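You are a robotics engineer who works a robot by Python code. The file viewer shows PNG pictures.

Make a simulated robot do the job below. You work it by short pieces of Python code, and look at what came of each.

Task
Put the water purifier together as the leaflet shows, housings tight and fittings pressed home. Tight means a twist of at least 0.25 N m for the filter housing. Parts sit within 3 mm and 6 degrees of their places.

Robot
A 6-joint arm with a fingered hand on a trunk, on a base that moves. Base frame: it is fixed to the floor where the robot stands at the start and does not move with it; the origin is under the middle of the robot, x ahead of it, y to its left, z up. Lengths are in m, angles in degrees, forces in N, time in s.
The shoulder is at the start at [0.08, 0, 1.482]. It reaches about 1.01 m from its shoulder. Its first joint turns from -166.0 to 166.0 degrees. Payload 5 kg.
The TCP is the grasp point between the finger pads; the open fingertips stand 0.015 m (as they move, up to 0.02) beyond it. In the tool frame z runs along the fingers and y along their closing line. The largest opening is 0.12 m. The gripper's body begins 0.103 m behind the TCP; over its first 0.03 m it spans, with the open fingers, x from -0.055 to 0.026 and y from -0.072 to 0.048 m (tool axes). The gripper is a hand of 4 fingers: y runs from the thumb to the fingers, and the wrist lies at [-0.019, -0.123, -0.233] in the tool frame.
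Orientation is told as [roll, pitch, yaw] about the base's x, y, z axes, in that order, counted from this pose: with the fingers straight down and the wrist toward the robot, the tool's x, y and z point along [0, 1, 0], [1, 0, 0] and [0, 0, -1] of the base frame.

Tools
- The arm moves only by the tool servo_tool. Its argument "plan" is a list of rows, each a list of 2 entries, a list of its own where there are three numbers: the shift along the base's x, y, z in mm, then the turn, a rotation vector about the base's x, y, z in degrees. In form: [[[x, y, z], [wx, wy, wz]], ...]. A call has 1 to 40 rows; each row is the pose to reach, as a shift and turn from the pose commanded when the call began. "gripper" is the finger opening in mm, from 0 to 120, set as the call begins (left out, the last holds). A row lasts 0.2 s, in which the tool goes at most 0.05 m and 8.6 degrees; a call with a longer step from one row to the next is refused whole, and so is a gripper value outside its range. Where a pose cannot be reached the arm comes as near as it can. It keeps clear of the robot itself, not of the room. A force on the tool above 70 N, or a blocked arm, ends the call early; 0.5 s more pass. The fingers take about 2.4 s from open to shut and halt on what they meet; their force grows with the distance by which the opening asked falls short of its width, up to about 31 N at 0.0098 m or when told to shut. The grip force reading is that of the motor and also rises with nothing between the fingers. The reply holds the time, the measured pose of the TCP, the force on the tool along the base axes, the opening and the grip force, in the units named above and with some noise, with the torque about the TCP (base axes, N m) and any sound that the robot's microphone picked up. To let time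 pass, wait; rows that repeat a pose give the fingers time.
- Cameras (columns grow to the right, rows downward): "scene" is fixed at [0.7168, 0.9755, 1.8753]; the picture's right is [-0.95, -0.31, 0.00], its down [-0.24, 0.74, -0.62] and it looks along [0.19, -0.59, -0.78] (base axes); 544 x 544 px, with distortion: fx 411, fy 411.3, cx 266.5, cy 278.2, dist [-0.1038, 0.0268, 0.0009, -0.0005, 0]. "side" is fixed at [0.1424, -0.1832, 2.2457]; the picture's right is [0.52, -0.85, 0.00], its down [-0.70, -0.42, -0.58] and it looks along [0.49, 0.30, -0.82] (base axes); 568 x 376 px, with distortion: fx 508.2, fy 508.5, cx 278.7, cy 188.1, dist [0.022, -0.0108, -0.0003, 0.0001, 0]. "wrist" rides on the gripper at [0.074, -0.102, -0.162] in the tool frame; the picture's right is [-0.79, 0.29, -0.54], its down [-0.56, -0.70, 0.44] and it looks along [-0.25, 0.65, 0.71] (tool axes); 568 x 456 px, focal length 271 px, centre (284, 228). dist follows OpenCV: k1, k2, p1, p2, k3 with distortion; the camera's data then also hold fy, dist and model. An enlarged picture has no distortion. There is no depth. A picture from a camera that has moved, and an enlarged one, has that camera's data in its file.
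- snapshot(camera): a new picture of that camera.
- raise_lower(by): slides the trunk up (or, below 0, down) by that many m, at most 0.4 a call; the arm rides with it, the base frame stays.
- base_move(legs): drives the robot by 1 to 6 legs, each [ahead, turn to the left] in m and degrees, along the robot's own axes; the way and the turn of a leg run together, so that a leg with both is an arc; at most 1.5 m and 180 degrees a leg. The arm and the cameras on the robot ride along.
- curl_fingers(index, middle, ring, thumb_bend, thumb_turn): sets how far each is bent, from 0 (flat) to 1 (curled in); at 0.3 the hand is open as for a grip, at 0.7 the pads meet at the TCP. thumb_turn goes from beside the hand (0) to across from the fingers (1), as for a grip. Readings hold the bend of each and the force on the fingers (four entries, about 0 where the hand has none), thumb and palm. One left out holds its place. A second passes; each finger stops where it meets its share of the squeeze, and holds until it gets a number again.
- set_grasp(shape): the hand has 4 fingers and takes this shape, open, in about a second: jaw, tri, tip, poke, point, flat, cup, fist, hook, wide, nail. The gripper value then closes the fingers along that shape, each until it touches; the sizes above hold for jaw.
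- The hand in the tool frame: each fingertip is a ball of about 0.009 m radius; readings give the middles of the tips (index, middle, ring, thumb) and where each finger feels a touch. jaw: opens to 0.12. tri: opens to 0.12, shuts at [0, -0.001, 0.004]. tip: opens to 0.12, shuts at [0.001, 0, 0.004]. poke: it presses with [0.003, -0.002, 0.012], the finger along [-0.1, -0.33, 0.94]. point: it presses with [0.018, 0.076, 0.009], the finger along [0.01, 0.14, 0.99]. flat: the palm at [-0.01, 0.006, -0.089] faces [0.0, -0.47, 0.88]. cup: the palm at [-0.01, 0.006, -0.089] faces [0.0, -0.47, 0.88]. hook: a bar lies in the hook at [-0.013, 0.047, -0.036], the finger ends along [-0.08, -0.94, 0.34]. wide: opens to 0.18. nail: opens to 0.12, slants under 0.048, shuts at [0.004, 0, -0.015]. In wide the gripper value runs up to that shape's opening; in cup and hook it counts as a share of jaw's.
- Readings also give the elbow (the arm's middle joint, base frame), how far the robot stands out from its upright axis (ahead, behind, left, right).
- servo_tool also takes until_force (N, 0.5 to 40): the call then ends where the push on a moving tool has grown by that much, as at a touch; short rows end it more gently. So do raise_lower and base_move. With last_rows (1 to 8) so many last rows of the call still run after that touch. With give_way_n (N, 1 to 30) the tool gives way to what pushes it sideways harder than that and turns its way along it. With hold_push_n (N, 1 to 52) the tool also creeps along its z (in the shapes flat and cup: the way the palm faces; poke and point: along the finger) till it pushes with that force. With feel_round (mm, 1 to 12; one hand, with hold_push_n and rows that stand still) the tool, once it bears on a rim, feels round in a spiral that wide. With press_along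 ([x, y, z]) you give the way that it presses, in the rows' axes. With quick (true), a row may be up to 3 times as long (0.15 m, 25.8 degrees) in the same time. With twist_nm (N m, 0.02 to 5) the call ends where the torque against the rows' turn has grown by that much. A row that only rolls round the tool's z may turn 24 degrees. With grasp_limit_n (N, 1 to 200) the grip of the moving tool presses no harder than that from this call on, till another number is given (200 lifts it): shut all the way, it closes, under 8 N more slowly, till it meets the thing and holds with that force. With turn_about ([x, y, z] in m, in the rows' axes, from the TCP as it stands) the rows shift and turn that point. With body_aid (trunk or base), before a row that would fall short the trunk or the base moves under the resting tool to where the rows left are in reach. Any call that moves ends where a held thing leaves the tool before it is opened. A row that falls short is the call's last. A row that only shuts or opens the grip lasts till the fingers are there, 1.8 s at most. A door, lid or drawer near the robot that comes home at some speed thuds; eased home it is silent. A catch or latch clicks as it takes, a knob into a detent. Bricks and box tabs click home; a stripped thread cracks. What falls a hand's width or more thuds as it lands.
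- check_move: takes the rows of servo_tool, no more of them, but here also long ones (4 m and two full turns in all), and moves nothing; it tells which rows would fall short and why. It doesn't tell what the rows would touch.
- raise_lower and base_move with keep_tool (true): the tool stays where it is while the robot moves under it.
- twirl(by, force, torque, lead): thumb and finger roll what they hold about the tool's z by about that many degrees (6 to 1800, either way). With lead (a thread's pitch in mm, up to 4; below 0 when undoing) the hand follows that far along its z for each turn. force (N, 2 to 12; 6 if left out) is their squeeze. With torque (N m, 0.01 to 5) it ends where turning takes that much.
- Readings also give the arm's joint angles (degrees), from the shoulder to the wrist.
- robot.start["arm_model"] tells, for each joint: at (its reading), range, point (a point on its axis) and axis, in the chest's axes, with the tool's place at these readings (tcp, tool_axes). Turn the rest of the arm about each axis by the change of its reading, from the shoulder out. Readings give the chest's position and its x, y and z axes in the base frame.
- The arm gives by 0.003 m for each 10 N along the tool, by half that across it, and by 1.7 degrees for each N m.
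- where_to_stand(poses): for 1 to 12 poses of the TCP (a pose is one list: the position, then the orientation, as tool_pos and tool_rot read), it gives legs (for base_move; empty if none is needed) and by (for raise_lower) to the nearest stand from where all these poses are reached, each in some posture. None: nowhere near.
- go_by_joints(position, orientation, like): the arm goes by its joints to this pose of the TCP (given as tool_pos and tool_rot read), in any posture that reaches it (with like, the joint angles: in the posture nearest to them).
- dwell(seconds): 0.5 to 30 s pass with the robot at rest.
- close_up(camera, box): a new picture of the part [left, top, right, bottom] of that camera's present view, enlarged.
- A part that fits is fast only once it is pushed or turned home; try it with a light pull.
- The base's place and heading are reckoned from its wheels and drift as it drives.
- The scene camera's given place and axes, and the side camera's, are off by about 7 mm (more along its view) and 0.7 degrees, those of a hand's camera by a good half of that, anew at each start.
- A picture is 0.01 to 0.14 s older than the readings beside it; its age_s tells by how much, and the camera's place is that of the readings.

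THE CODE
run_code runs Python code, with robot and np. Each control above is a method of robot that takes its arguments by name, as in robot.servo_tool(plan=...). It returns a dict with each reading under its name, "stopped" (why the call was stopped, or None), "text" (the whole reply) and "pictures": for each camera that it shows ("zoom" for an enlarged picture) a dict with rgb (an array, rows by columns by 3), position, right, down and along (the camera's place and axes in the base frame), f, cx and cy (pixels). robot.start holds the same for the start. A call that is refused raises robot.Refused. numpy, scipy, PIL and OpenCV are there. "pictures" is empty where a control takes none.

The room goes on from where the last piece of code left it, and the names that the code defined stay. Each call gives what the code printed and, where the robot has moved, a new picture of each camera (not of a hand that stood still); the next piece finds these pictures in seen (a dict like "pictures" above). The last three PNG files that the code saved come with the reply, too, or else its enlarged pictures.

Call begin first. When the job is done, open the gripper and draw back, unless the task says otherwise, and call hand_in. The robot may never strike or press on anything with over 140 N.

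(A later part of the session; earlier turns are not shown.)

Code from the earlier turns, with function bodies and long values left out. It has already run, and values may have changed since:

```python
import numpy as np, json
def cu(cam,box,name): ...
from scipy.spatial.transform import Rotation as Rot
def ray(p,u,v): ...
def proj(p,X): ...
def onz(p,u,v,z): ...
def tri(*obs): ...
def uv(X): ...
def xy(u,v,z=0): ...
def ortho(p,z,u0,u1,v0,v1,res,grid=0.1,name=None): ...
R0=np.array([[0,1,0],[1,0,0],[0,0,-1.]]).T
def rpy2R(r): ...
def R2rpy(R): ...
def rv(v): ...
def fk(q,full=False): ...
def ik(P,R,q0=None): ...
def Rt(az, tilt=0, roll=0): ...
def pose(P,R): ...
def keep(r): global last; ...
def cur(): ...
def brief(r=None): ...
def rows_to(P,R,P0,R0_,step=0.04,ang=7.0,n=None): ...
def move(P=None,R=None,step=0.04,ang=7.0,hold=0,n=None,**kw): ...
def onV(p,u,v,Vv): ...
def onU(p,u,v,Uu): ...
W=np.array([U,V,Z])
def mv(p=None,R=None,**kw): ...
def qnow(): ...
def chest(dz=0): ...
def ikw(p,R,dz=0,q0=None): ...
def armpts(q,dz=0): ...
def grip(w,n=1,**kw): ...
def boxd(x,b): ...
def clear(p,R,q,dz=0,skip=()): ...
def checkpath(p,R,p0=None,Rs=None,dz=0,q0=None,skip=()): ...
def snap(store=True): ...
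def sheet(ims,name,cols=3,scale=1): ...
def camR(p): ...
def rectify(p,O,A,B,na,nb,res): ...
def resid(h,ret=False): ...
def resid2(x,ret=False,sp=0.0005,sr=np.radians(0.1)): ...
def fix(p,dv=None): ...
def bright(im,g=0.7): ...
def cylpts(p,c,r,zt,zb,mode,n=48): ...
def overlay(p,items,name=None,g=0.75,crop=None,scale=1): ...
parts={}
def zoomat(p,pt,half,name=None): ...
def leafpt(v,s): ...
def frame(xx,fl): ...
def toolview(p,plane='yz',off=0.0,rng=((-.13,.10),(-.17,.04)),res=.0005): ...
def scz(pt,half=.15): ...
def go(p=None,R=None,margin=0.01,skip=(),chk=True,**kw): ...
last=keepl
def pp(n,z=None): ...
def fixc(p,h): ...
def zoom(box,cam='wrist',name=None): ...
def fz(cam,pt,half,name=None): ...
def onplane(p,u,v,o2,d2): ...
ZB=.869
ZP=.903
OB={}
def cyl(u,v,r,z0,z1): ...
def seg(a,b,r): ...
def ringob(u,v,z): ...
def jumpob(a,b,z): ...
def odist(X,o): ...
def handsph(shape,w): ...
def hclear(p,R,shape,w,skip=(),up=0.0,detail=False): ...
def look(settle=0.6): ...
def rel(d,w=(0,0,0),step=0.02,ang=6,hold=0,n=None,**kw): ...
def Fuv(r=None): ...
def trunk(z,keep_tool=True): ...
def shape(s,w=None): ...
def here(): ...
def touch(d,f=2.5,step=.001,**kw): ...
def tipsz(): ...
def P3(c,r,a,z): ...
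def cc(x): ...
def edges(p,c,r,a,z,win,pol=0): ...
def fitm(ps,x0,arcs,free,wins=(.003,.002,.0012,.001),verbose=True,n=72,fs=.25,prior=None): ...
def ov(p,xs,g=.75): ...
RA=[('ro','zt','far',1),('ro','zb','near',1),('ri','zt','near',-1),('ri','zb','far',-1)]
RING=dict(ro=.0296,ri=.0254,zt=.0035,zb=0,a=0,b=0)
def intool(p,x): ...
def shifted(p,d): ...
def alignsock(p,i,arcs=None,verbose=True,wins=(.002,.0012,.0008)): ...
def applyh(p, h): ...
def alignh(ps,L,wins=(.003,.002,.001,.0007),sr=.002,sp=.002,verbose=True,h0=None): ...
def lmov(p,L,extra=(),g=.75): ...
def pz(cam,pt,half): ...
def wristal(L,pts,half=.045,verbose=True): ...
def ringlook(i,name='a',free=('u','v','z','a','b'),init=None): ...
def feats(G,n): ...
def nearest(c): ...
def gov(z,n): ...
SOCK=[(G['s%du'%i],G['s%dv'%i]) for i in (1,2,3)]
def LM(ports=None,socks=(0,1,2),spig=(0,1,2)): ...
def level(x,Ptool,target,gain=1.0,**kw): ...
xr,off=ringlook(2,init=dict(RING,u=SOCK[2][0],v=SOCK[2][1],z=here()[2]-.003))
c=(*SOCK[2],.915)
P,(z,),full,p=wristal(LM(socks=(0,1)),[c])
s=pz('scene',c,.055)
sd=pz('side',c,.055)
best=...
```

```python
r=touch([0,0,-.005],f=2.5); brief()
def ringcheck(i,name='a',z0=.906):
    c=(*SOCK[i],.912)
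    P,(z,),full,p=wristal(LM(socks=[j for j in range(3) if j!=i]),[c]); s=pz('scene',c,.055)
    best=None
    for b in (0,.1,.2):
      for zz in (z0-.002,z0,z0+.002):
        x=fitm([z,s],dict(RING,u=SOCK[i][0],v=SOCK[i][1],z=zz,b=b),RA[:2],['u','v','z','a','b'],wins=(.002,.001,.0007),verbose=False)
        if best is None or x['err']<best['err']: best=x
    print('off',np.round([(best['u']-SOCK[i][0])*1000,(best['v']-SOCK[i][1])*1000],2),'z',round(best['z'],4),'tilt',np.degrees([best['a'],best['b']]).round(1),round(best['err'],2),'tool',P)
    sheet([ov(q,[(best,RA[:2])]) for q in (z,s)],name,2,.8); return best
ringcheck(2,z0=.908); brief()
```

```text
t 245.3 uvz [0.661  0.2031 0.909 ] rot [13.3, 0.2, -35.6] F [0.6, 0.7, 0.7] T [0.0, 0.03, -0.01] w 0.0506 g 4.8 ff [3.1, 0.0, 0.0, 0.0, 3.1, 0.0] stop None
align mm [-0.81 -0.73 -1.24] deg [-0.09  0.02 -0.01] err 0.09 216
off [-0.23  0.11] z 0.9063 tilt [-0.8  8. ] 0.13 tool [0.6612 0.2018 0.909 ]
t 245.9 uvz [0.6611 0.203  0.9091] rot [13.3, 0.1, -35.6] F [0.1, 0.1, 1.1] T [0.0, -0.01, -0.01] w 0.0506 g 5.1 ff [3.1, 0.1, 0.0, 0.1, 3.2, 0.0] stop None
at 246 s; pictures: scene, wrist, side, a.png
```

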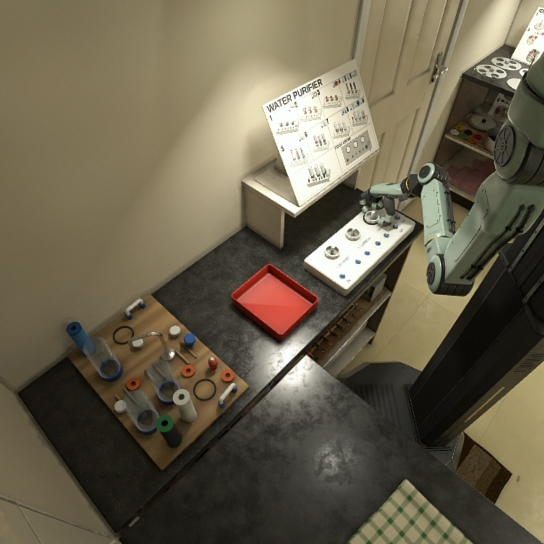

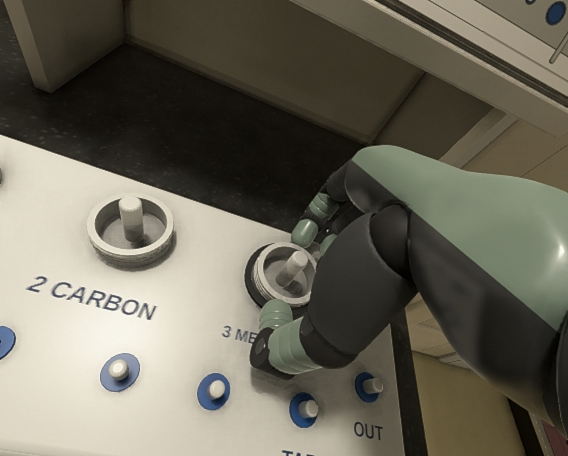

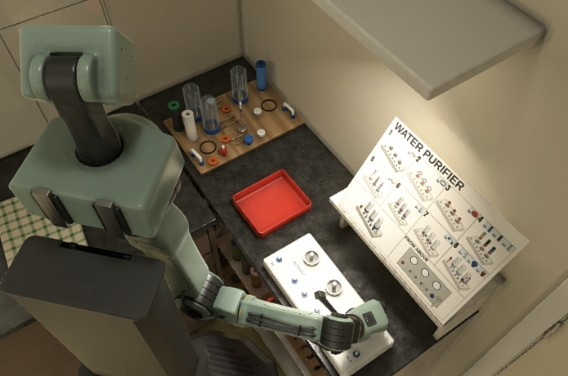

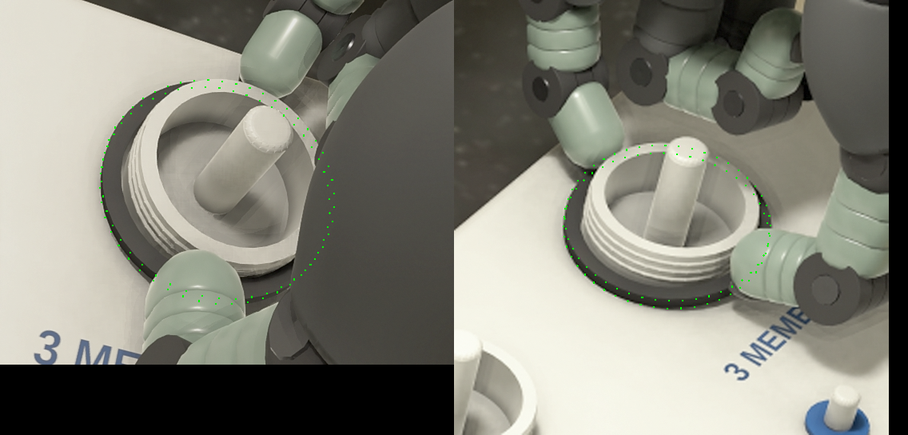

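```python
grip(55,2); brief()
keep(robot.servo_tool(plan=[[[0,0,2],[0,0,0]],[[0,0,5],[0,0,0]],[[0,0,8],[0,0,0]]],gripper=59)); brief()
rel([0,0,.045],step=.008); brief()
ringcheck(2,z0=.903);
```

```text
t 247.2 uvz [0.6611 0.2029 0.9091] rot [13.0, 0.2, -35.6] F [-0.4, -0.3, 0.0] T [0.02, 0.0, -0.01] w 0.0546 g 0.0 ff [0.0, 0.1, 0.0, 0.1, 0.0, 0.0] stop None
t 248.2 uvz [0.6614 0.2029 0.9169] rot [13.2, 0.2, -35.6] F [-0.7, 0.6, -0.1] T [-0.01, 0.01, -0.03] w 0.0592 g 0.0 ff [0.0, 0.0, 0.0, 0.0, 0.0, 0.0] stop None
t 249.7 uvz [0.6601 0.2025 0.9615] rot [13.1, 0.2, -35.6] F [0.9, 0.1, -0.4] T [-0.03, -0.04, 0.02] w 0.0592 g 0.0 ff [0.0, 0.0, 0.0, 0.0, 0.0, 0.0] stop None
align mm [-0.   -1.49 -0.45] deg [ 0.04 -0.02 -0.02] err 0.09 272
off [-0.28 -0.12] z 0.903 tilt [-0.6  1.6] 0.1 tool [0.6606 0.2021 0.9613]
at 250 s; pictures: scene, wrist, side, a.png
```

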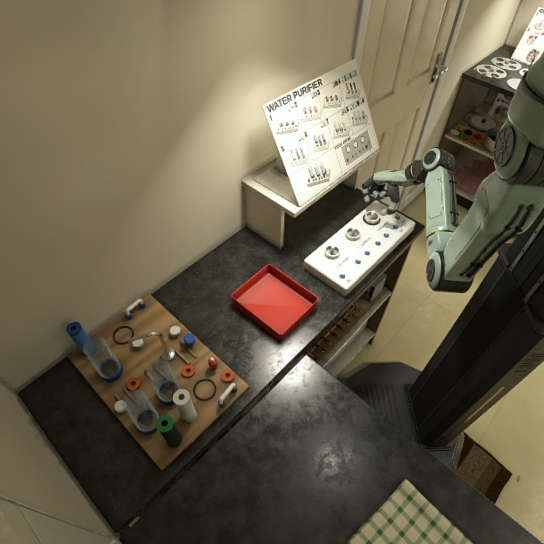

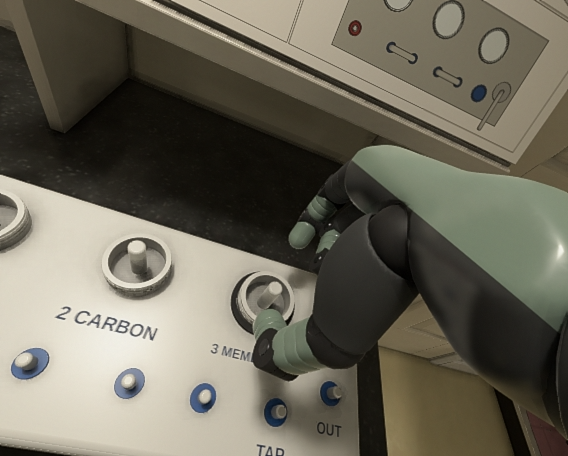

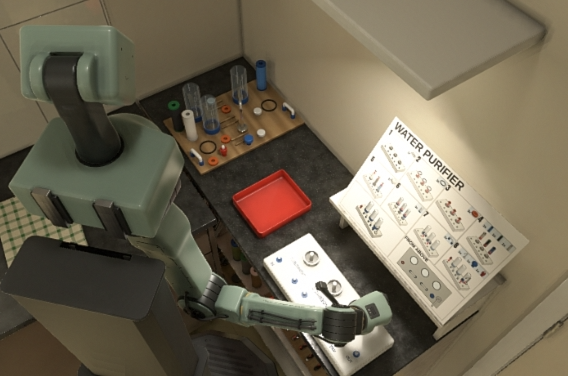

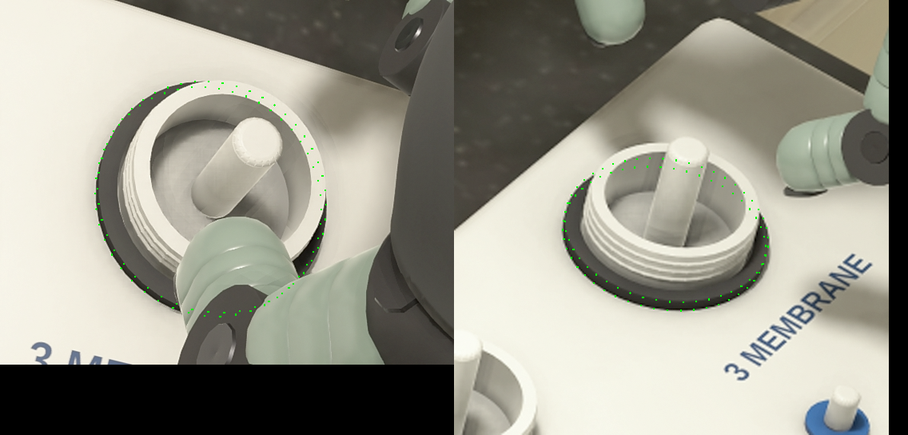

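```python
OB['r3']=ringob(*SOCK[2],ZP)
def Rl(az,tilt=0,lean=0):
    # lean>0: hand body leans to its left
    return rv([0,0,az-25.7])@rv([-lean,0,0])@rv([0,-tilt,0])@R0
def reach(p,R,zs=(1.2,1.25,1.3,1.35,1.4,1.45,1.5,1.55)):
    ok=[]
    for zc in zs:
        q,e=ikw(p,R,zc-last['chest position'][2],np.array([10,45,0,60,10,-70,-10.]))
        if e<1 and q[3]>8 and abs(q[5])<112 and 0.08+0.409*np.sin(np.radians(q[1]))*np.cos(np.radians(q[0]))>0.01: ok.append(zc)
    return ok
xa=parts['ringA']; xc=parts['ringC']
for az in (-60,-50,-45,-40,-35,-30,-25,-20,150,160):
    p_=(xa['u'],xa['v'],.872); print('A',az,hclear(p_,Rl(az),'nail',57,skip=('ringA','board'),up=.15,detail=True),reach(p_,Rl(az)))
res=[]
for az in (20,30,40,50,60,70):
  for tilt in (0,10,20):
    for lean in (0,10,20):
        p_=(xc['u']-.003,xc['v']-.003,.887); R=Rl(az,tilt,lean); res.append((hclear(p_,R,'tip',2,skip=('ringC','board'),up=.1),az,tilt,lean))
for r_ in sorted(res,reverse=True)[:6]: print(r_,reach(p_,Rl(*r_[1:])))
```

```text
A -60 [('white', -8.4), ('inl', -8.0), ('hB', 0.1)] [1.4]
A -50 [('inl', 0.0), ('white', 0.1), ('hB', 8.6)] [1.4, 1.45]
A -45 [('white', 3.7), ('inl', 4.7), ('top', 11.5)] [1.4, 1.45]
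A -40 [('white', 6.5), ('inl', 6.9), ('top', 11.5)] [1.35, 1.4, 1.45, 1.5]
A -35 [('inl', 7.7), ('white', 8.8), ('gasB', 9.9)] [1.35, 1.4, 1.45, 1.5]
A -30 [('gasB', 6.6), ('inl', 6.8), ('white', 11.4)] [1.35, 1.4, 1.45, 1.5]
A -25 [('gasB', 3.9), ('inl', 4.7), ('jA', 9.3)] [1.3, 1.35, 1.4, 1.45, 1.5, 1.55]
A -20 [('gasB', 1.8), ('inl', 3.3), ('jA', 4.9)] [1.3, 1.35, 1.4, 1.45, 1.5, 1.55]
A 150 [('white', -6.5), ('hA', -4.2), ('gasB', 9.1)] [1.3, 1.35, 1.4, 1.45]
A 160 [('white', -11.2), ('hA', -5.9), ('jA', 1.8)] [1.35, 1.4]
((13.5, 'fau'), 70, 0, 10) [1.2, 1.25]
((12.7, 'top'), 70, 10, 10) [1.2, 1.25, 1.3, 1.35]
((12.1, 'wall'), 50, 0, 10) [1.2, 1.25, 1.3]
((12.1, 'capB'), 50, 0, 20) [1.2, 1.25, 1.3]
((10.8, 'capB'), 40, 0, 10) [1.2, 1.25, 1.3]
((10.5, 'top'), 70, 20, 20) [1.2, 1.25, 1.3, 1.35, 1.4]
at 250 s; pictures: none, as the robot has not moved
```

```python
def gohc(p,R,sh,w,skip=(),m=4,**kw):
    # straight move, checked with the detailed hand model
    P0,R0_=cur(); p0=uv(P0); p=np.array(p,float); wv=Rot.from_matrix(R@R0_.T).as_rotvec(); n=int(max(1,np.linalg.norm(p-p0)/.012,np.degrees(np.linalg.norm(wv))/5))
    worst=min(hclear(p0+(p-p0)*k/n,Rot.from_rotvec(wv*k/n).as_matrix()@R0_,sh,w,skip) for k in range(1,n+1))
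    if worst[0]<m: raise RuntimeError('hand clearance %s'%(worst,))
    return go(p,R,margin=-.02,**kw)
def toolxy(R,dx,dy): return (W@R)@np.array([dx,dy,0.])
def ringhover(x,R,name='a',dx=0.0):
    p=look(); z=zoomat(p,(x['u'],x['v'],.88),.055)
    xr=fitm([z],dict(RING,u=x['u'],v=x['v'],z=.8695),RA,['u','v'],wins=(.004,.002,.001,.001))
    d=np.array([xr['u'],xr['v'],0])-p['P']-toolxy(R,dx,0); d[2]=0; print('corr',(d*1000).round(1))
    return xr,d,z
go((.665,.25,1.0),Rt(-15),step=.03); go((.68,.55,1.03),Rt(0)); go((.66,.80,1.03),Rt(-15)); grip(57,1)
RA_=Rt(-35)
gohc((xa['u'],xa['v']-.02,1.03),RA_,'nail',57)
gohc((xa['u'],xa['v'],1.0),RA_,'nail',57,step=.02)
gohc((xa['u'],xa['v'],.925),RA_,'nail',57,step=.015)
xr,d,z=ringhover(xa,RA_); brief(); print(qnow())
sheet([ov(z,[(xr,RA)]),bright(fz('scene',(.62,.99,.92),.1)['rgb']),bright(fz('side',(.62,.99,.92),.1)['rgb'])],'a',3,.8)
```

```text
{'ro': 0.0296, 'ri': 0.0254, 'zt': 0.0035, 'zb': 0.0, 'a': 0.0, 'b': 0.0, 'u': 0.6189, 'v': 0.9874, 'z': 0.8695, 'err': 0.3337, 'n': 25.0}
corr [ 1.  -1.5  0. ]
t 261.1 uvz [0.6182 0.9878 0.923 ] rot [0.0, 0.2, -60.9] F [-0.5, 0.3, -0.5] T [-0.02, 0.01, -0.02] w 0.0571 g 0.2 ff [0.1, 0.0, 0.0, 0.0, 0.0, 0.0] stop None
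[-23.4  38.2   0.   50.4 -36.  -96.9 101.8]
at 261 s; pictures: scene, wrist, side, a.png
```

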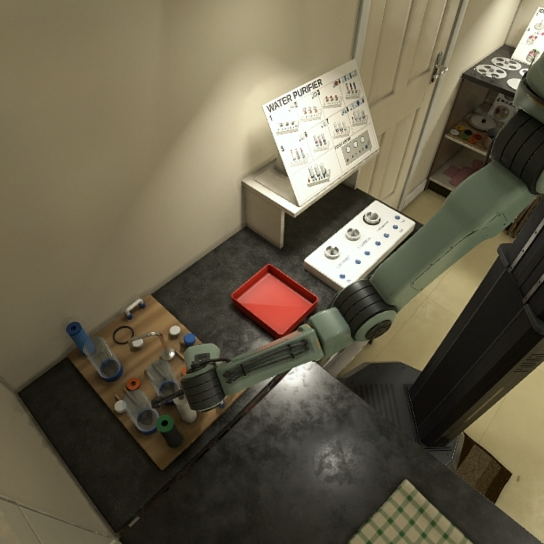

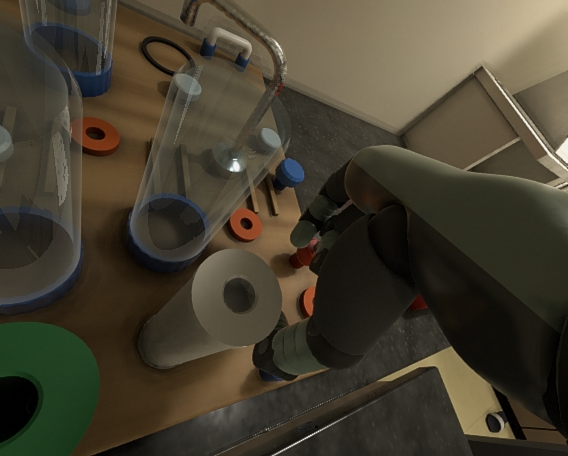

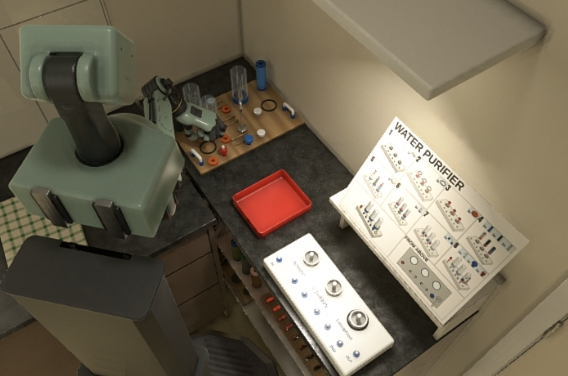

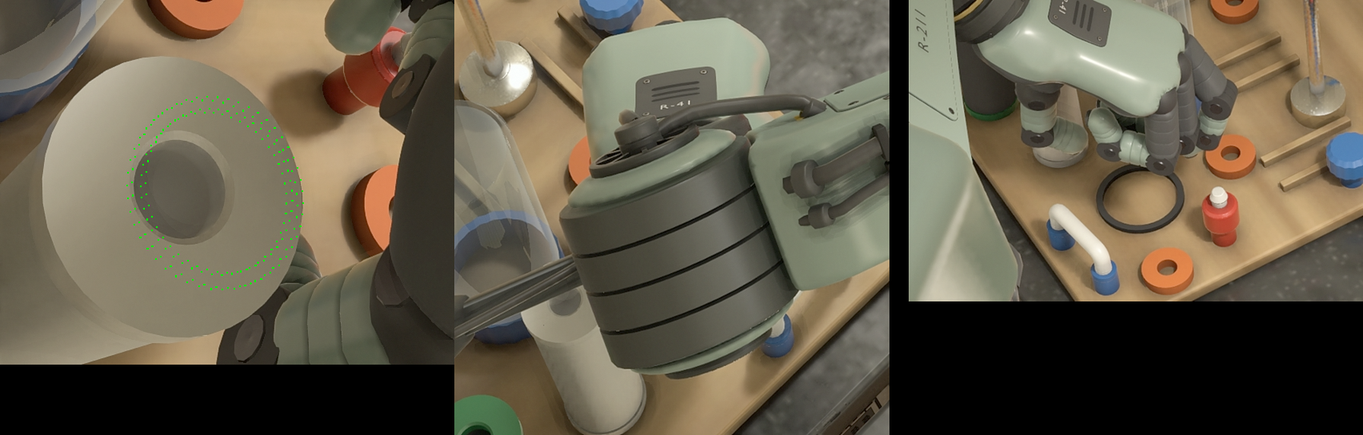

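```python
GAS=dict(ro=.0169,ri=.0065,zt=.008,zb=0,a=0,b=0); GA=[('ro','zt','far'),('ro','zb','near'),('ri','zt','all')]
p=look(); xg=parts['gasB']; z=zoomat(p,(xg['u'],xg['v'],.875),.04)
g=fitm([z],dict(GAS,u=xg['u'],v=xg['v'],z=.8697),GA,['u','v']); e=np.array([g['u']-xg['u'],g['v']-xg['v'],0]); print('map offset seen',e*1000,p['P'])
d=np.array([xa['u'],xa['v'],0])+e-p['P']; d[2]=0; print(d*1000)
assert np.linalg.norm(d)<.005
rel(d,n=1); rel([0,0,.882-p['P'][2]],step=.006,until_force=3); brief()
def ringpinch():
    r=touch([0,0,-.014],f=3); brief(); print(tipsz())
    rel([0,0,-.002],n=2); brief()
    r=keep(robot.servo_tool(plan=[[[0,0,-1.5],[0,0,0]],[[0,0,-3],[0,0,0]],[[0,0,-3],[0,0,0]],[[0,0,-3],[0,0,0]]],gripper=53,grasp_limit_n=5)); brief(); print(tipsz())
    r=keep(robot.servo_tool(plan=[[[0,0,-1],[0,0,0]],[[0,0,-2],[0,0,0]],[[0,0,-2],[0,0,0]],[[0,0,-2],[0,0,0]]],gripper=49)); brief(); print(tipsz())
    rel([0,0,.005],step=.001); rel([0,0,.012],step=.004); brief(); print(tipsz())
if not last['stopped']: ringpinch()
sheet([bright(fz('side',(.62,.99,.89),.07)['rgb'])],'a',1)
```

```text
{'ro': 0.0169, 'ri': 0.0065, 'zt': 0.008, 'zb': 0.0, 'a': 0.0, 'b': 0.0, 'u': 0.687, 'v': 0.9856, 'z': 0.8697, 'err': 0.1604, 'n': 140.0}
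map offset seen [-0.1183 -1.2988  0.    ] [0.6178 0.9889 0.9243]
[ 0.6041 -0.3983  0.    ]
t 264.1 uvz [0.6202 0.9883 0.8828] rot [0.0, 0.2, -60.9] F [-0.9, -0.6, 0.0] T [0.01, 0.0, -0.02] w 0.0571 g 0.1 ff [0.0, 0.0, 0.1, 0.0, 0.1, 0.0] stop None
t 266.6 uvz [0.6192 0.9908 0.8755] rot [0.0, 0.2, -60.9] F [-0.2, 0.9, 1.7] T [-0.01, 0.02, -0.01] w 0.0568 g 0.1 ff [0.1, 0.0, 0.0, 0.0, 0.7, 0.0] stop stopped in row 10: the force on the tool changed by as much as was asked; the commanded pose now lies on the row's line, as far along as the tool got
[[0.6, 37.4, -8.4], [1.2, -38.7, -9.7]]
t 267.0 uvz [0.6188 0.9907 0.8752] rot [0.1, 0.2, -60.9] F [0.9, 0.6, 3.0] T [0.04, -0.01, 0.01] w 0.0567 g 0.1 ff [1.6, 0.0, 0.0, 0.0, 2.5, 0.1] stop None
t 268.3 uvz [0.6204 0.9895 0.8717] rot [0.1, 0.2, -60.9] F [0.8, 1.5, 5.5] T [-0.02, -0.02, 0.03] w 0.0538 g 4.2 ff [4.2, 0.1, 0.1, 0.0, 4.1, 0.0] stop None
[[2.1, 34.2, -10.9], [1.1, -35.3, -11.5]]
t 269.2 uvz [0.6195 0.9906 0.8708] rot [0.2, 0.0, -60.8] F [-1.3, 1.0, 6.5] T [0.01, 0.0, -0.05] w 0.0522 g 4.6 ff [4.5, 0.0, 0.1, 0.1, 5.5, 0.1] stop None
[[2.2, 34.5, -11.8], [0.5, -35.8, -12.1]]
t 271.4 uvz [0.6201 0.9886 0.8839] rot [-0.1, 0.2, -60.8] F [0.3, -0.1, 0.2] T [0.0, 0.01, -0.01] w 0.0523 g 5.4 ff [2.6, 0.0, 0.0, 0.1, 2.7, 0.1] stop None
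[[1.9, 34.5, -11.0], [1.4, -35.0, -12.1]]
at 271 s; pictures: scene, wrist, side, a.png
```

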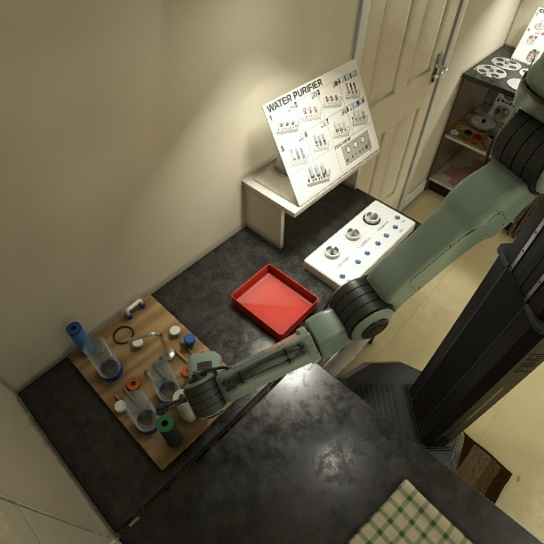

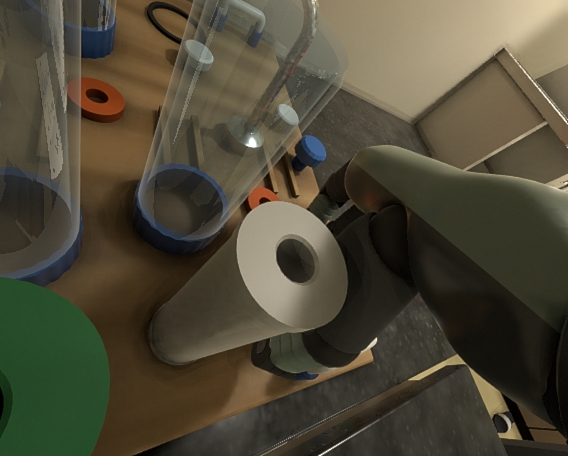

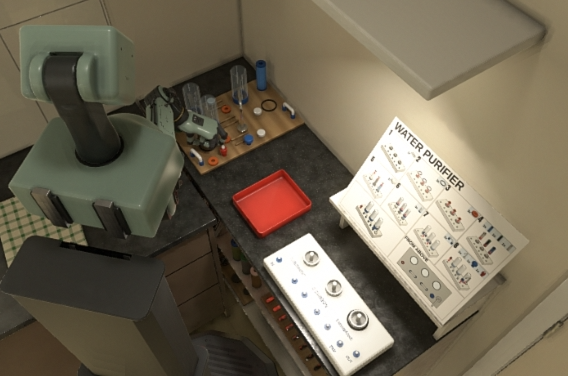

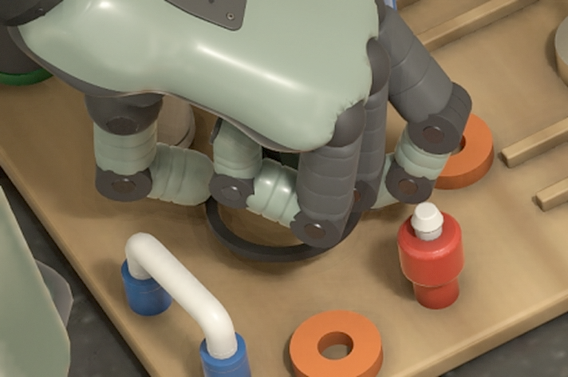

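```python
del OB['ringA']
h=here(); gohc((h[0],h[1],.96),RA_,'nail',52,step=.015,m=3); gohc((h[0],h[1]-.02,1.02),RA_,'nail',52,step=.02); gohc((.66,.80,1.02),Rt(-15),'nail',52,step=.03); brief()
go((.67,.55,1.0),Rt(-5),step=.035); go((*SOCK[1],.975),Rt(-10),step=.035); go((*SOCK[1],.931),step=.012)
xr,off=ringlook(1); brief()
```

```text
t 275.9 uvz [0.6598 0.8011 1.0212] rot [-0.2, -0.2, -40.6] F [-0.4, 0.0, 0.3] T [0.02, 0.0, -0.02] w 0.0523 g 4.6 ff [2.6, 0.1, 0.1, 0.0, 2.5, 0.0] stop None
align mm [-0.79 -0.71 -1.06] deg [0.01 0.13 0.15] err 0.09 224
{'ro': 0.0296, 'ri': 0.0254, 'zt': 0.0035, 'zb': 0.0, 'a': 0.0169, 'b': 0.1149, 'u': 0.6614, 'v': 0.3099, 'z': 0.9269, 'err': 0.1737, 'n': 230.0}
ring off mm [-0.27 -1.86] z 0.9269 tilt [1.  6.6] tool [0.6611 0.3106 0.9298]
t 281.8 uvz [0.6616 0.3128 0.9299] rot [-0.2, -0.1, -35.5] F [-0.2, 0.1, 0.5] T [0.01, -0.06, 0.01] w 0.0523 g 5.1 ff [2.4, 0.0, 0.1, 0.0, 2.4, 0.1] stop None
at 282 s; pictures: scene, wrist, side, a.png
```

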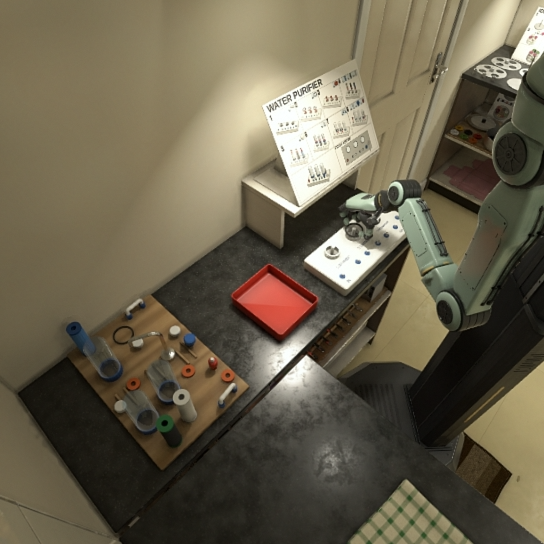

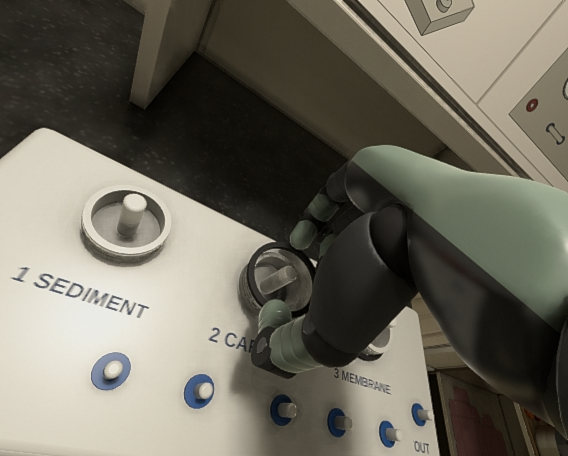

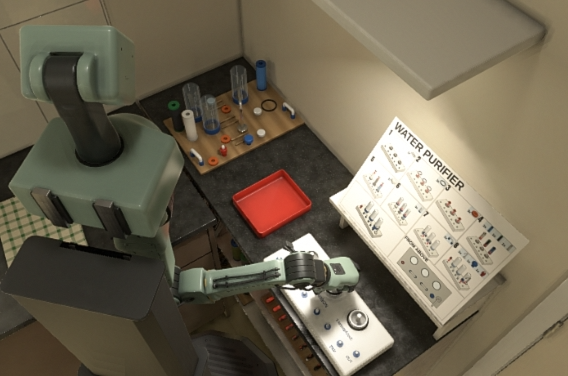

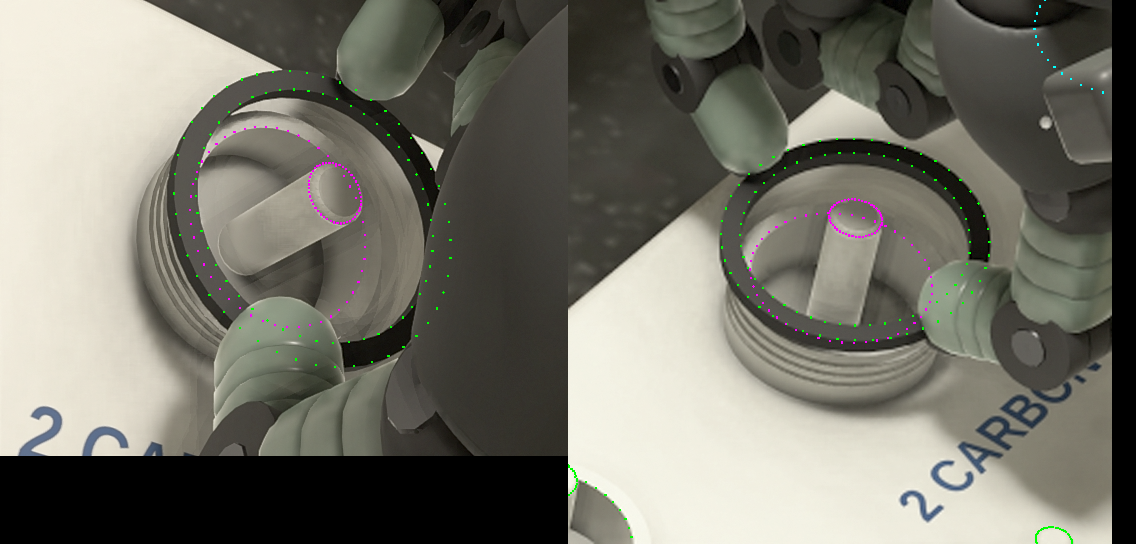

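```python
def ringplace(i,xr):
    level(xr,np.array([xr['u'],xr['v'],xr['z']+.003]),(SOCK[i][0],SOCK[i][1]-.0003,.9235))
    xr,off=ringlook(i,init=dict(RING,u=SOCK[i][0],v=SOCK[i][1],z=.9235),name='b')
    assert np.linalg.norm(off)<.002 and abs(xr['b'])<.08
    rel([-off[0],-off[1]-.0003,-.001],n=1)
    touch([0,0,.9125-xr['z']],f=2.5); brief()
    return ringcheck(i,z0=.9115)
xr=ringplace(1,xr)
```

```text
level [ 6.6 -1.   0. ] [ 0.2  1.2 -3.4]
align mm [-0.76 -1.34 -0.03] deg [0.07 0.02 0.03] err 0.08 217
{'ro': 0.0296, 'ri': 0.0254, 'zt': 0.0035, 'zb': 0.0, 'a': 0.0031, 'b': 0.0001, 'u': 0.6618, 'v': 0.3111, 'z': 0.9231, 'err': 0.1825, 'n': 228.0}
ring off mm [ 0.08 -0.57] z 0.9231 tilt [0.2 0. ] tool [0.6613 0.3116 0.9262]
t 286.3 uvz [0.6635 0.3126 0.9156] rot [6.5, 0.1, -35.5] F [0.1, -0.5, 0.6] T [0.0, 0.0, 0.02] w 0.0523 g 4.7 ff [2.4, 0.0, 0.1, 0.1, 2.4, 0.0] stop None
align mm [-0.62 -0.81  0.04] deg [0.06 0.06 0.09] err 0.07 211
off [ 0.07 -0.24] z 0.9118 tilt [-0.3  0.8] 0.1 tool [0.6613 0.3118 0.9146]
at 287 s; pictures: scene, wrist, side, b.png, a.png
```

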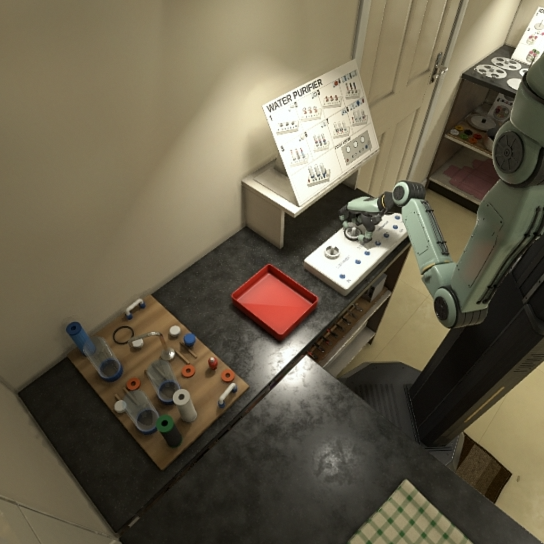

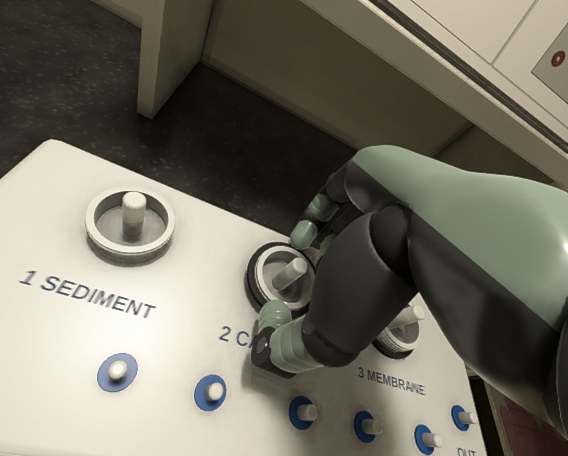

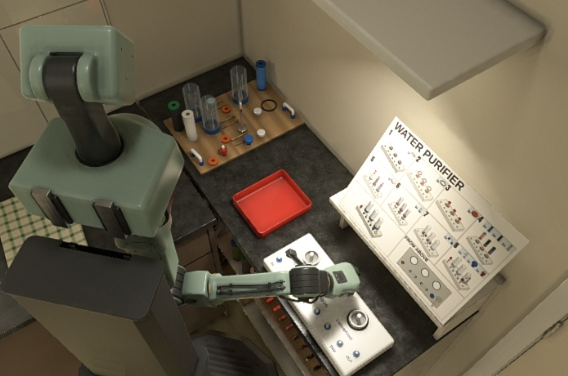

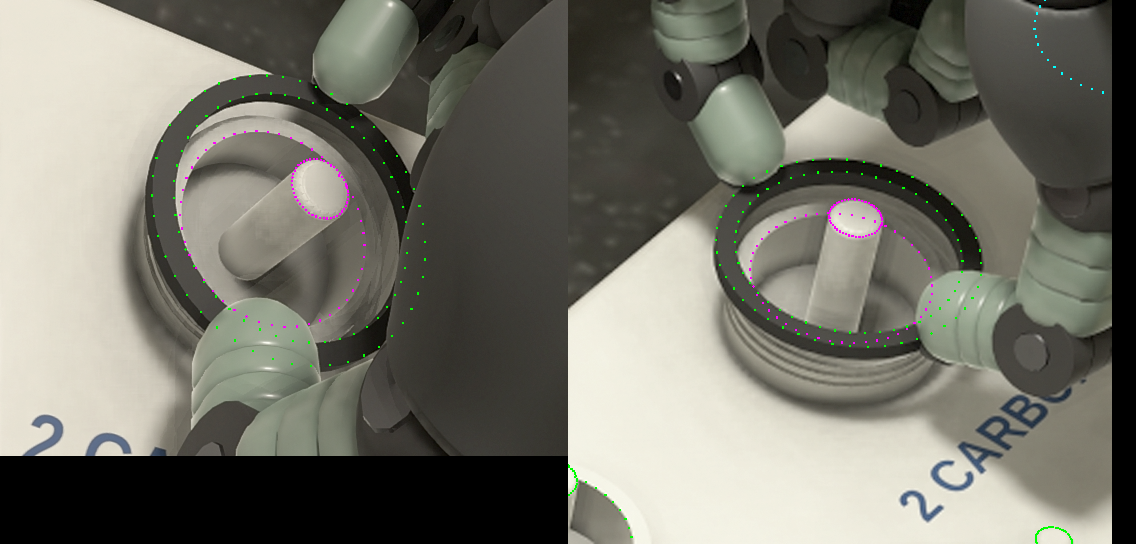

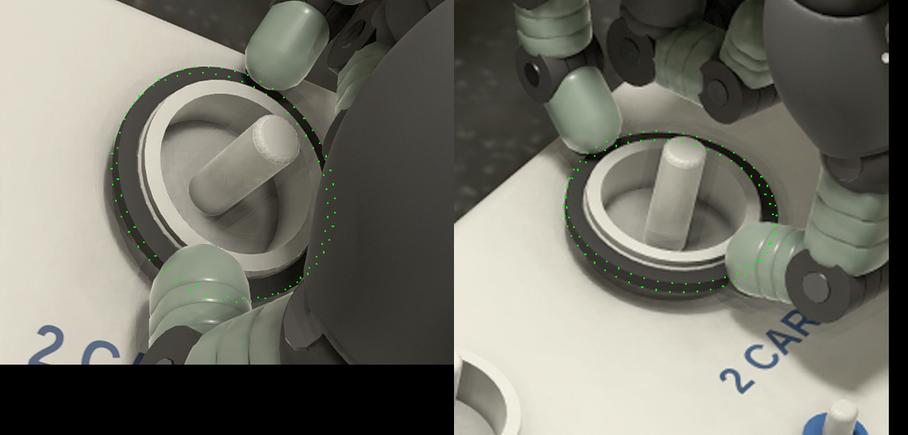

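```python
def ringrelease(i):
    touch([0,0,-.004],f=2.5); grip(55,2)
    keep(robot.servo_tool(plan=[[[0,0,2],[0,0,0]],[[0,0,5],[0,0,0]],[[0,0,8],[0,0,0]]],gripper=59))
    rel([0,0,.045],step=.008); OB['r%d'%(i+1)]=ringob(*SOCK[i],ZP); return ringcheck(i,z0=.903,name='b')
ringrelease(1)
go((.665,.36,1.0),Rt(-5)); go((.68,.58,1.03),Rt(10)); go((.77,.77,1.02),Rt(45)); shape('tip',3); trunk(1.30); brief(); print(qnow(),tipsz())
RC=Rl(50,0,10)
gohc((.885,.93,.98),RC,'tip',3); gohc((.902,1.04,.95),RC,'tip',3,step=.02); gohc((.903,1.044,.91),RC,'tip',3,step=.01)
xr,d,z=ringhover(xc,RC); brief(); print(qnow())
sheet([ov(z,[(xr,RA)]),bright(fz('scene',(.89,1.02,.92),.1)['rgb'])],'a',2,.8)
```

```text
align mm [-0.35 -1.39 -1.04] deg [0.01 0.04 0.04] err 0.1 241
off [ 0.24 -0.98] z 0.903 tilt [-0.9  1.7] 0.09 tool [0.661  0.3124 0.9637]
t 306.6 uvz [0.7706 0.7679 1.0212] rot [0.2, -0.1, 19.2] F [0.2, 0.0, 0.0] T [0.02, 0.01, 0.01] w 0.0259 g 0.1 ff [0.1, 0.0, 0.0, 0.0, 0.0, 0.0] stop None
[  19.3   33.1    0.   115.8   12.6 -112.9  -10.4] [[0.6, 24.0, 4.6], [-0.8, -20.9, 4.0]]
{'ro': 0.0296, 'ri': 0.0254, 'zt': 0.0035, 'zb': 0.0, 'a': 0.0, 'b': 0.0, 'u': 0.9067, 'v': 1.0464, 'z': 0.8695, 'err': 0.1649, 'n': 110.0}
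corr [3.8 1.1 0. ]
t 312.5 uvz [0.9031 1.044  0.9099] rot [-10.0, -0.1, 24.3] F [0.5, -0.4, -0.2] T [-0.01, -0.01, 0.02] w 0.0058 g 0.0 ff [0.0, 0.0, 0.0, 0.0, 0.1, 0.1] stop None
[  1.8  64.1   0.   29.6  -4.7 -55.7  -8.7]
at 312 s; pictures: scene, wrist, side, b.png, a.png
```

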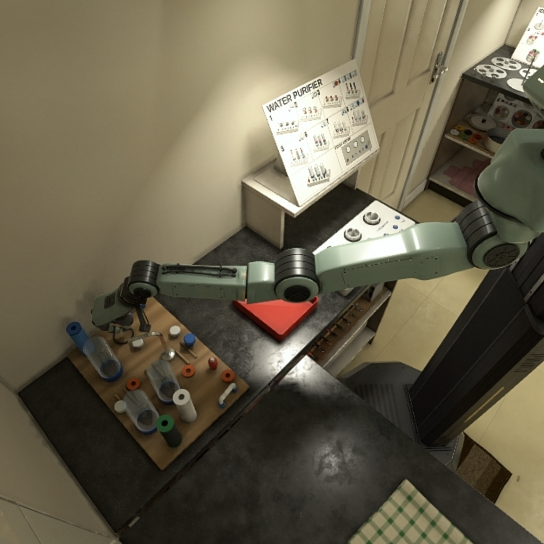

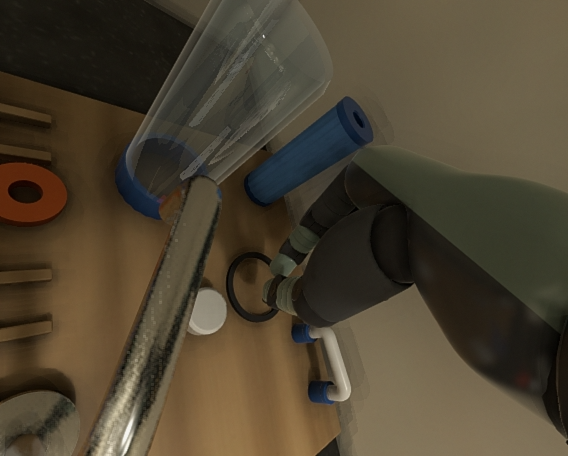

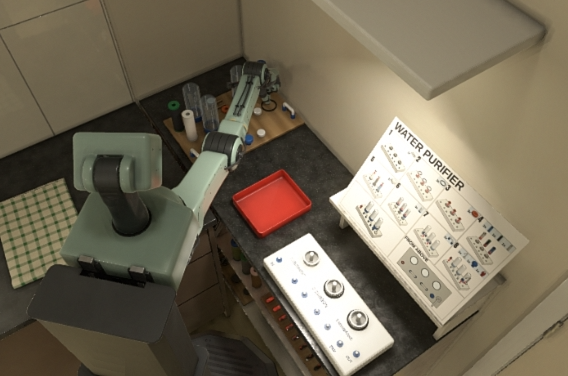

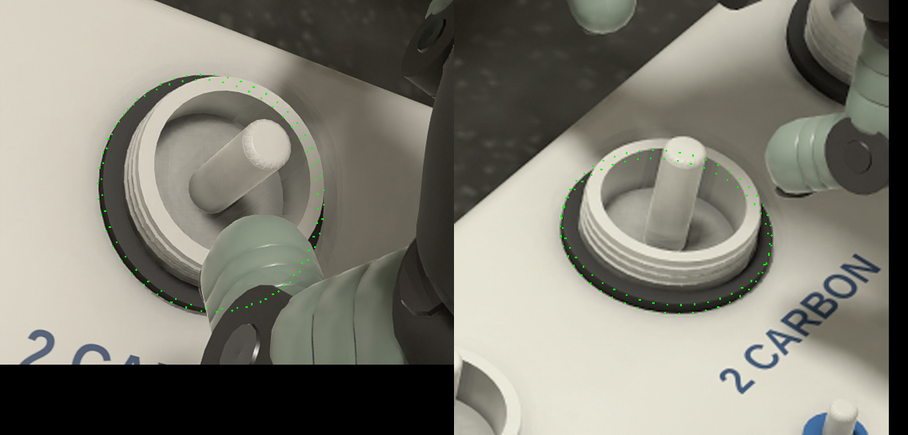

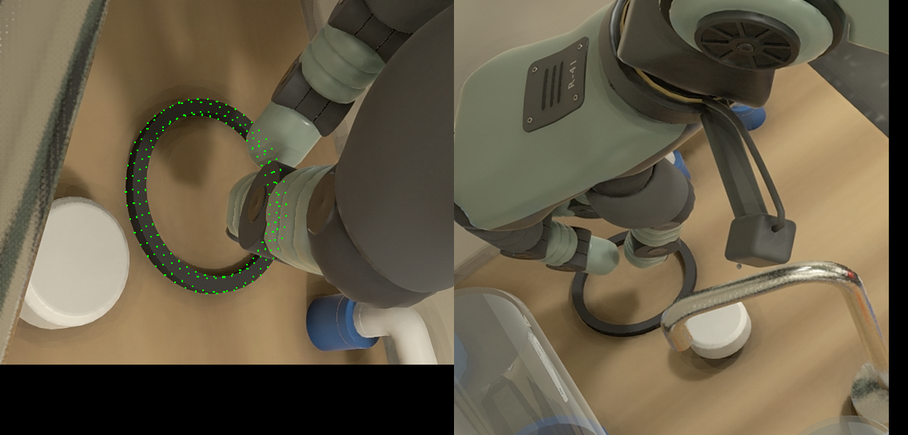

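```python
print([hclear((.903+(.876-.903)*t,1.044+(.953-1.044)*t,.886),RC,'tip',3,skip=('ringC','board'),detail=True) for t in (0,.25,.5,.75,1)])
rel([.001,.001,-.017],step=.006,until_force=3); touch([0,0,-.012],f=2.5); brief()
rel([0,0,.0003],n=1); 
r=rel([-.026,-.090,0],step=.004,until_force=4); brief()
p=look(); z=zoomat(p,(.88,.96,.88),.055)
sheet([bright(z['rgb']),bright(fz('scene',(.88,.98,.92),.1)['rgb'])],'a',2,.8)
```

```text
[[('fau', 12.3), ('wall', 12.3), ('capB', 13.4)], [('fau', 10.9), ('top', 14.6), ('capB', 18.6)], [('fau', 13.3), ('top', 14.6), ('jB', 14.8)], [('top', 14.6), ('jB', 19.3), ('fau', 26.7)], [('top', 14.6), ('jB', 25.5), ('capA', 27.6)]]
t 315.7 uvz [0.9053 1.0459 0.889 ] rot [-10.0, -0.1, 24.3] F [1.4, -0.5, 1.0] T [-0.01, -0.01, 0.01] w 0.0058 g 0.1 ff [0.6, 0.0, 0.1, 0.1, 0.0, 0.1] stop stopped in row 8: the force on the tool changed by as much as was asked; the commanded pose now lies on the row's line, as far along as the tool got
t 321.4 uvz [0.8776 0.9547 0.89  ] rot [-10.0, -0.2, 24.3] F [-0.2, 1.0, 0.1] T [0.02, 0.01, 0.03] w 0.0035 g 0.0 ff [0.0, 0.0, 0.1, 0.1, 0.4, 0.1] stop None
at 322 s; pictures: scene, wrist, side, a.png
```

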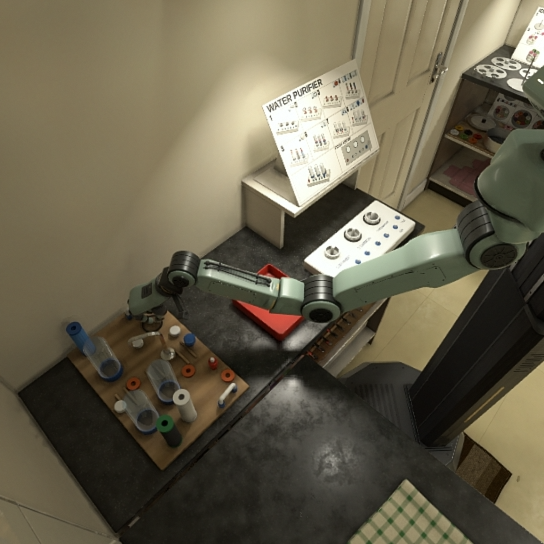

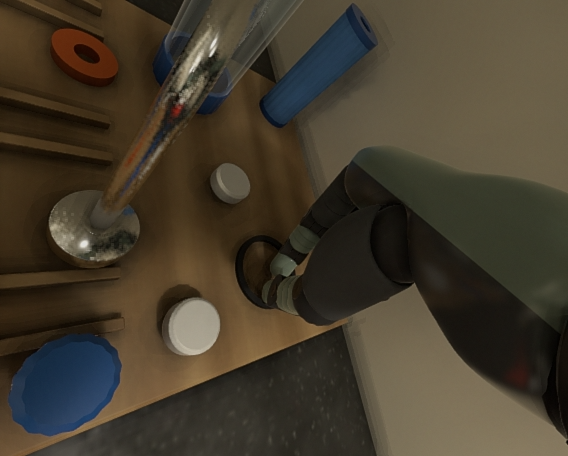

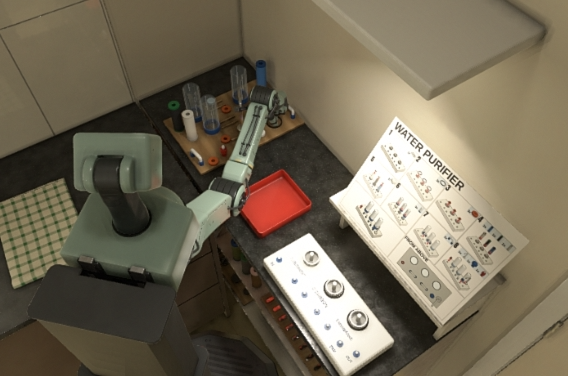

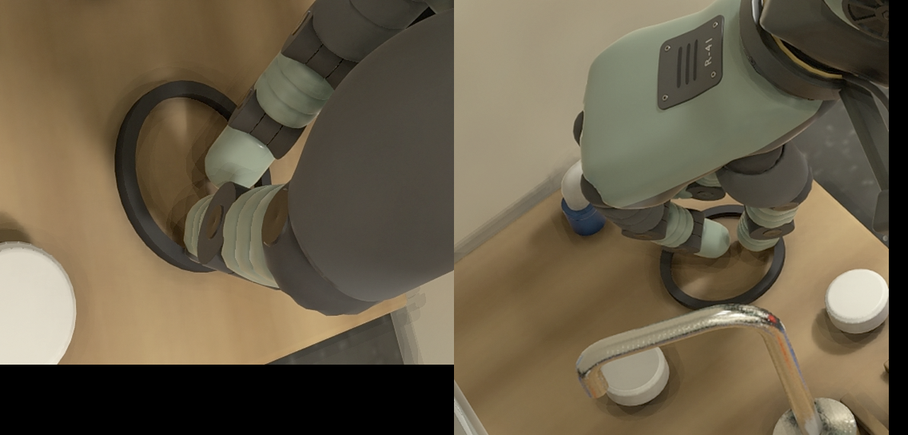

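```python
rel([.001,.003,.003],n=1); rel([0,0,.05],step=.015)
xc2=dict(u=.879,v=.962); OB['ringC']=ringob(.879,.962,ZB)
gohc((.85,.89,.985),Rt(60),'tip',3); shape('nail'); grip(57,8,grasp_limit_n=200); print(last['width'])
gohc((.879,.962,.96),Rt(60),'nail',57); gohc((.879,.962,.905),Rt(60),'nail',57,step=.015)
xr,d,z=ringhover(xc2,Rt(60)); assert np.linalg.norm(d)<.008 and xr['err']<.25
print(hclear((xr['u'],xr['v'],.872),Rt(60),'nail',57,skip=('ringC','board'),detail=True))
rel(d,n=1); rel([0,0,.882-here()[2]],step=.006,until_force=3); brief()
if not last['stopped']: ringpinch()
sheet([ov(z,[(xr,RA)]),bright(fz('scene',(.88,.96,.89),.06)['rgb'])],'a',2,.7)
```

```text
0.0565
{'ro': 0.0296, 'ri': 0.0254, 'zt': 0.0035, 'zb': 0.0, 'a': 0.0, 'b': 0.0, 'u': 0.8788, 'v': 0.9656, 'z': 0.8695, 'err': 0.1953, 'n': 128.0}
corr [-1.1  3.2  0. ]
[('jB', 8.1), ('top', 11.5), ('wall', 22.3)]
t 333.9 uvz [0.879  0.9656 0.8806] rot [0.2, 0.1, 34.1] F [-0.1, 0.3, -0.5] T [0.02, 0.01, 0.01] w 0.0565 g 0.1 ff [0.0, 0.0, 0.0, 0.0, 0.0, 0.0] stop None
t 336.3 uvz [0.8778 0.9653 0.8759] rot [0.2, 0.1, 34.1] F [1.1, 0.8, 0.3] T [0.01, 0.02, -0.04] w 0.0564 g 0.0 ff [0.1, 0.1, 0.1, 0.1, 0.9, 0.1] stop stopped in row 9: the force on the tool changed by as much as was asked; the commanded pose now lies on the row's line, as far along as the tool got
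[[0.9, 37.8, -8.2], [0.8, -38.0, -8.7]]
t 336.7 uvz [0.8778 0.9653 0.8756] rot [0.1, 0.1, 34.1] F [-1.0, 0.2, 3.2] T [-0.08, 0.14, -0.06] w 0.0563 g 0.0 ff [0.0, 0.1, 0.0, 0.1, 3.9, 0.0] stop None
t 338.0 uvz [0.8778 0.9659 0.8722] rot [0.1, 0.0, 34.0] F [-1.3, -0.1, 4.2] T [0.02, -0.01, 0.0] w 0.0542 g 4.1 ff [2.9, 0.0, 0.1, 0.0, 3.8, 0.0] stop None
[[1.7, 34.6, -10.2], [1.0, -34.6, -11.2]]
t 338.9 uvz [0.8779 0.9659 0.8719] rot [0.1, -0.1, 34.0] F [-2.2, -0.5, 8.4] T [0.03, 0.01, 0.03] w 0.0539 g 5.1 ff [4.3, 0.1, 0.1, 0.0, 5.8, 0.1] stop None
[[1.7, 34.6, -10.2], [0.9, -36.5, -11.0]]
t 341.1 uvz [0.8782 0.9653 0.8848] rot [0.1, -0.2, 34.6] F [-0.3, 1.1, -0.1] T [-0.03, -0.01, -0.02] w 0.053 g 5.5 ff [2.7, 0.0, 0.0, 0.0, 2.7, 0.0] stop None
[[2.0, 33.4, -10.8], [1.0, -35.1, -12.0]]
at 341 s; pictures: scene, wrist, side, a.png
```

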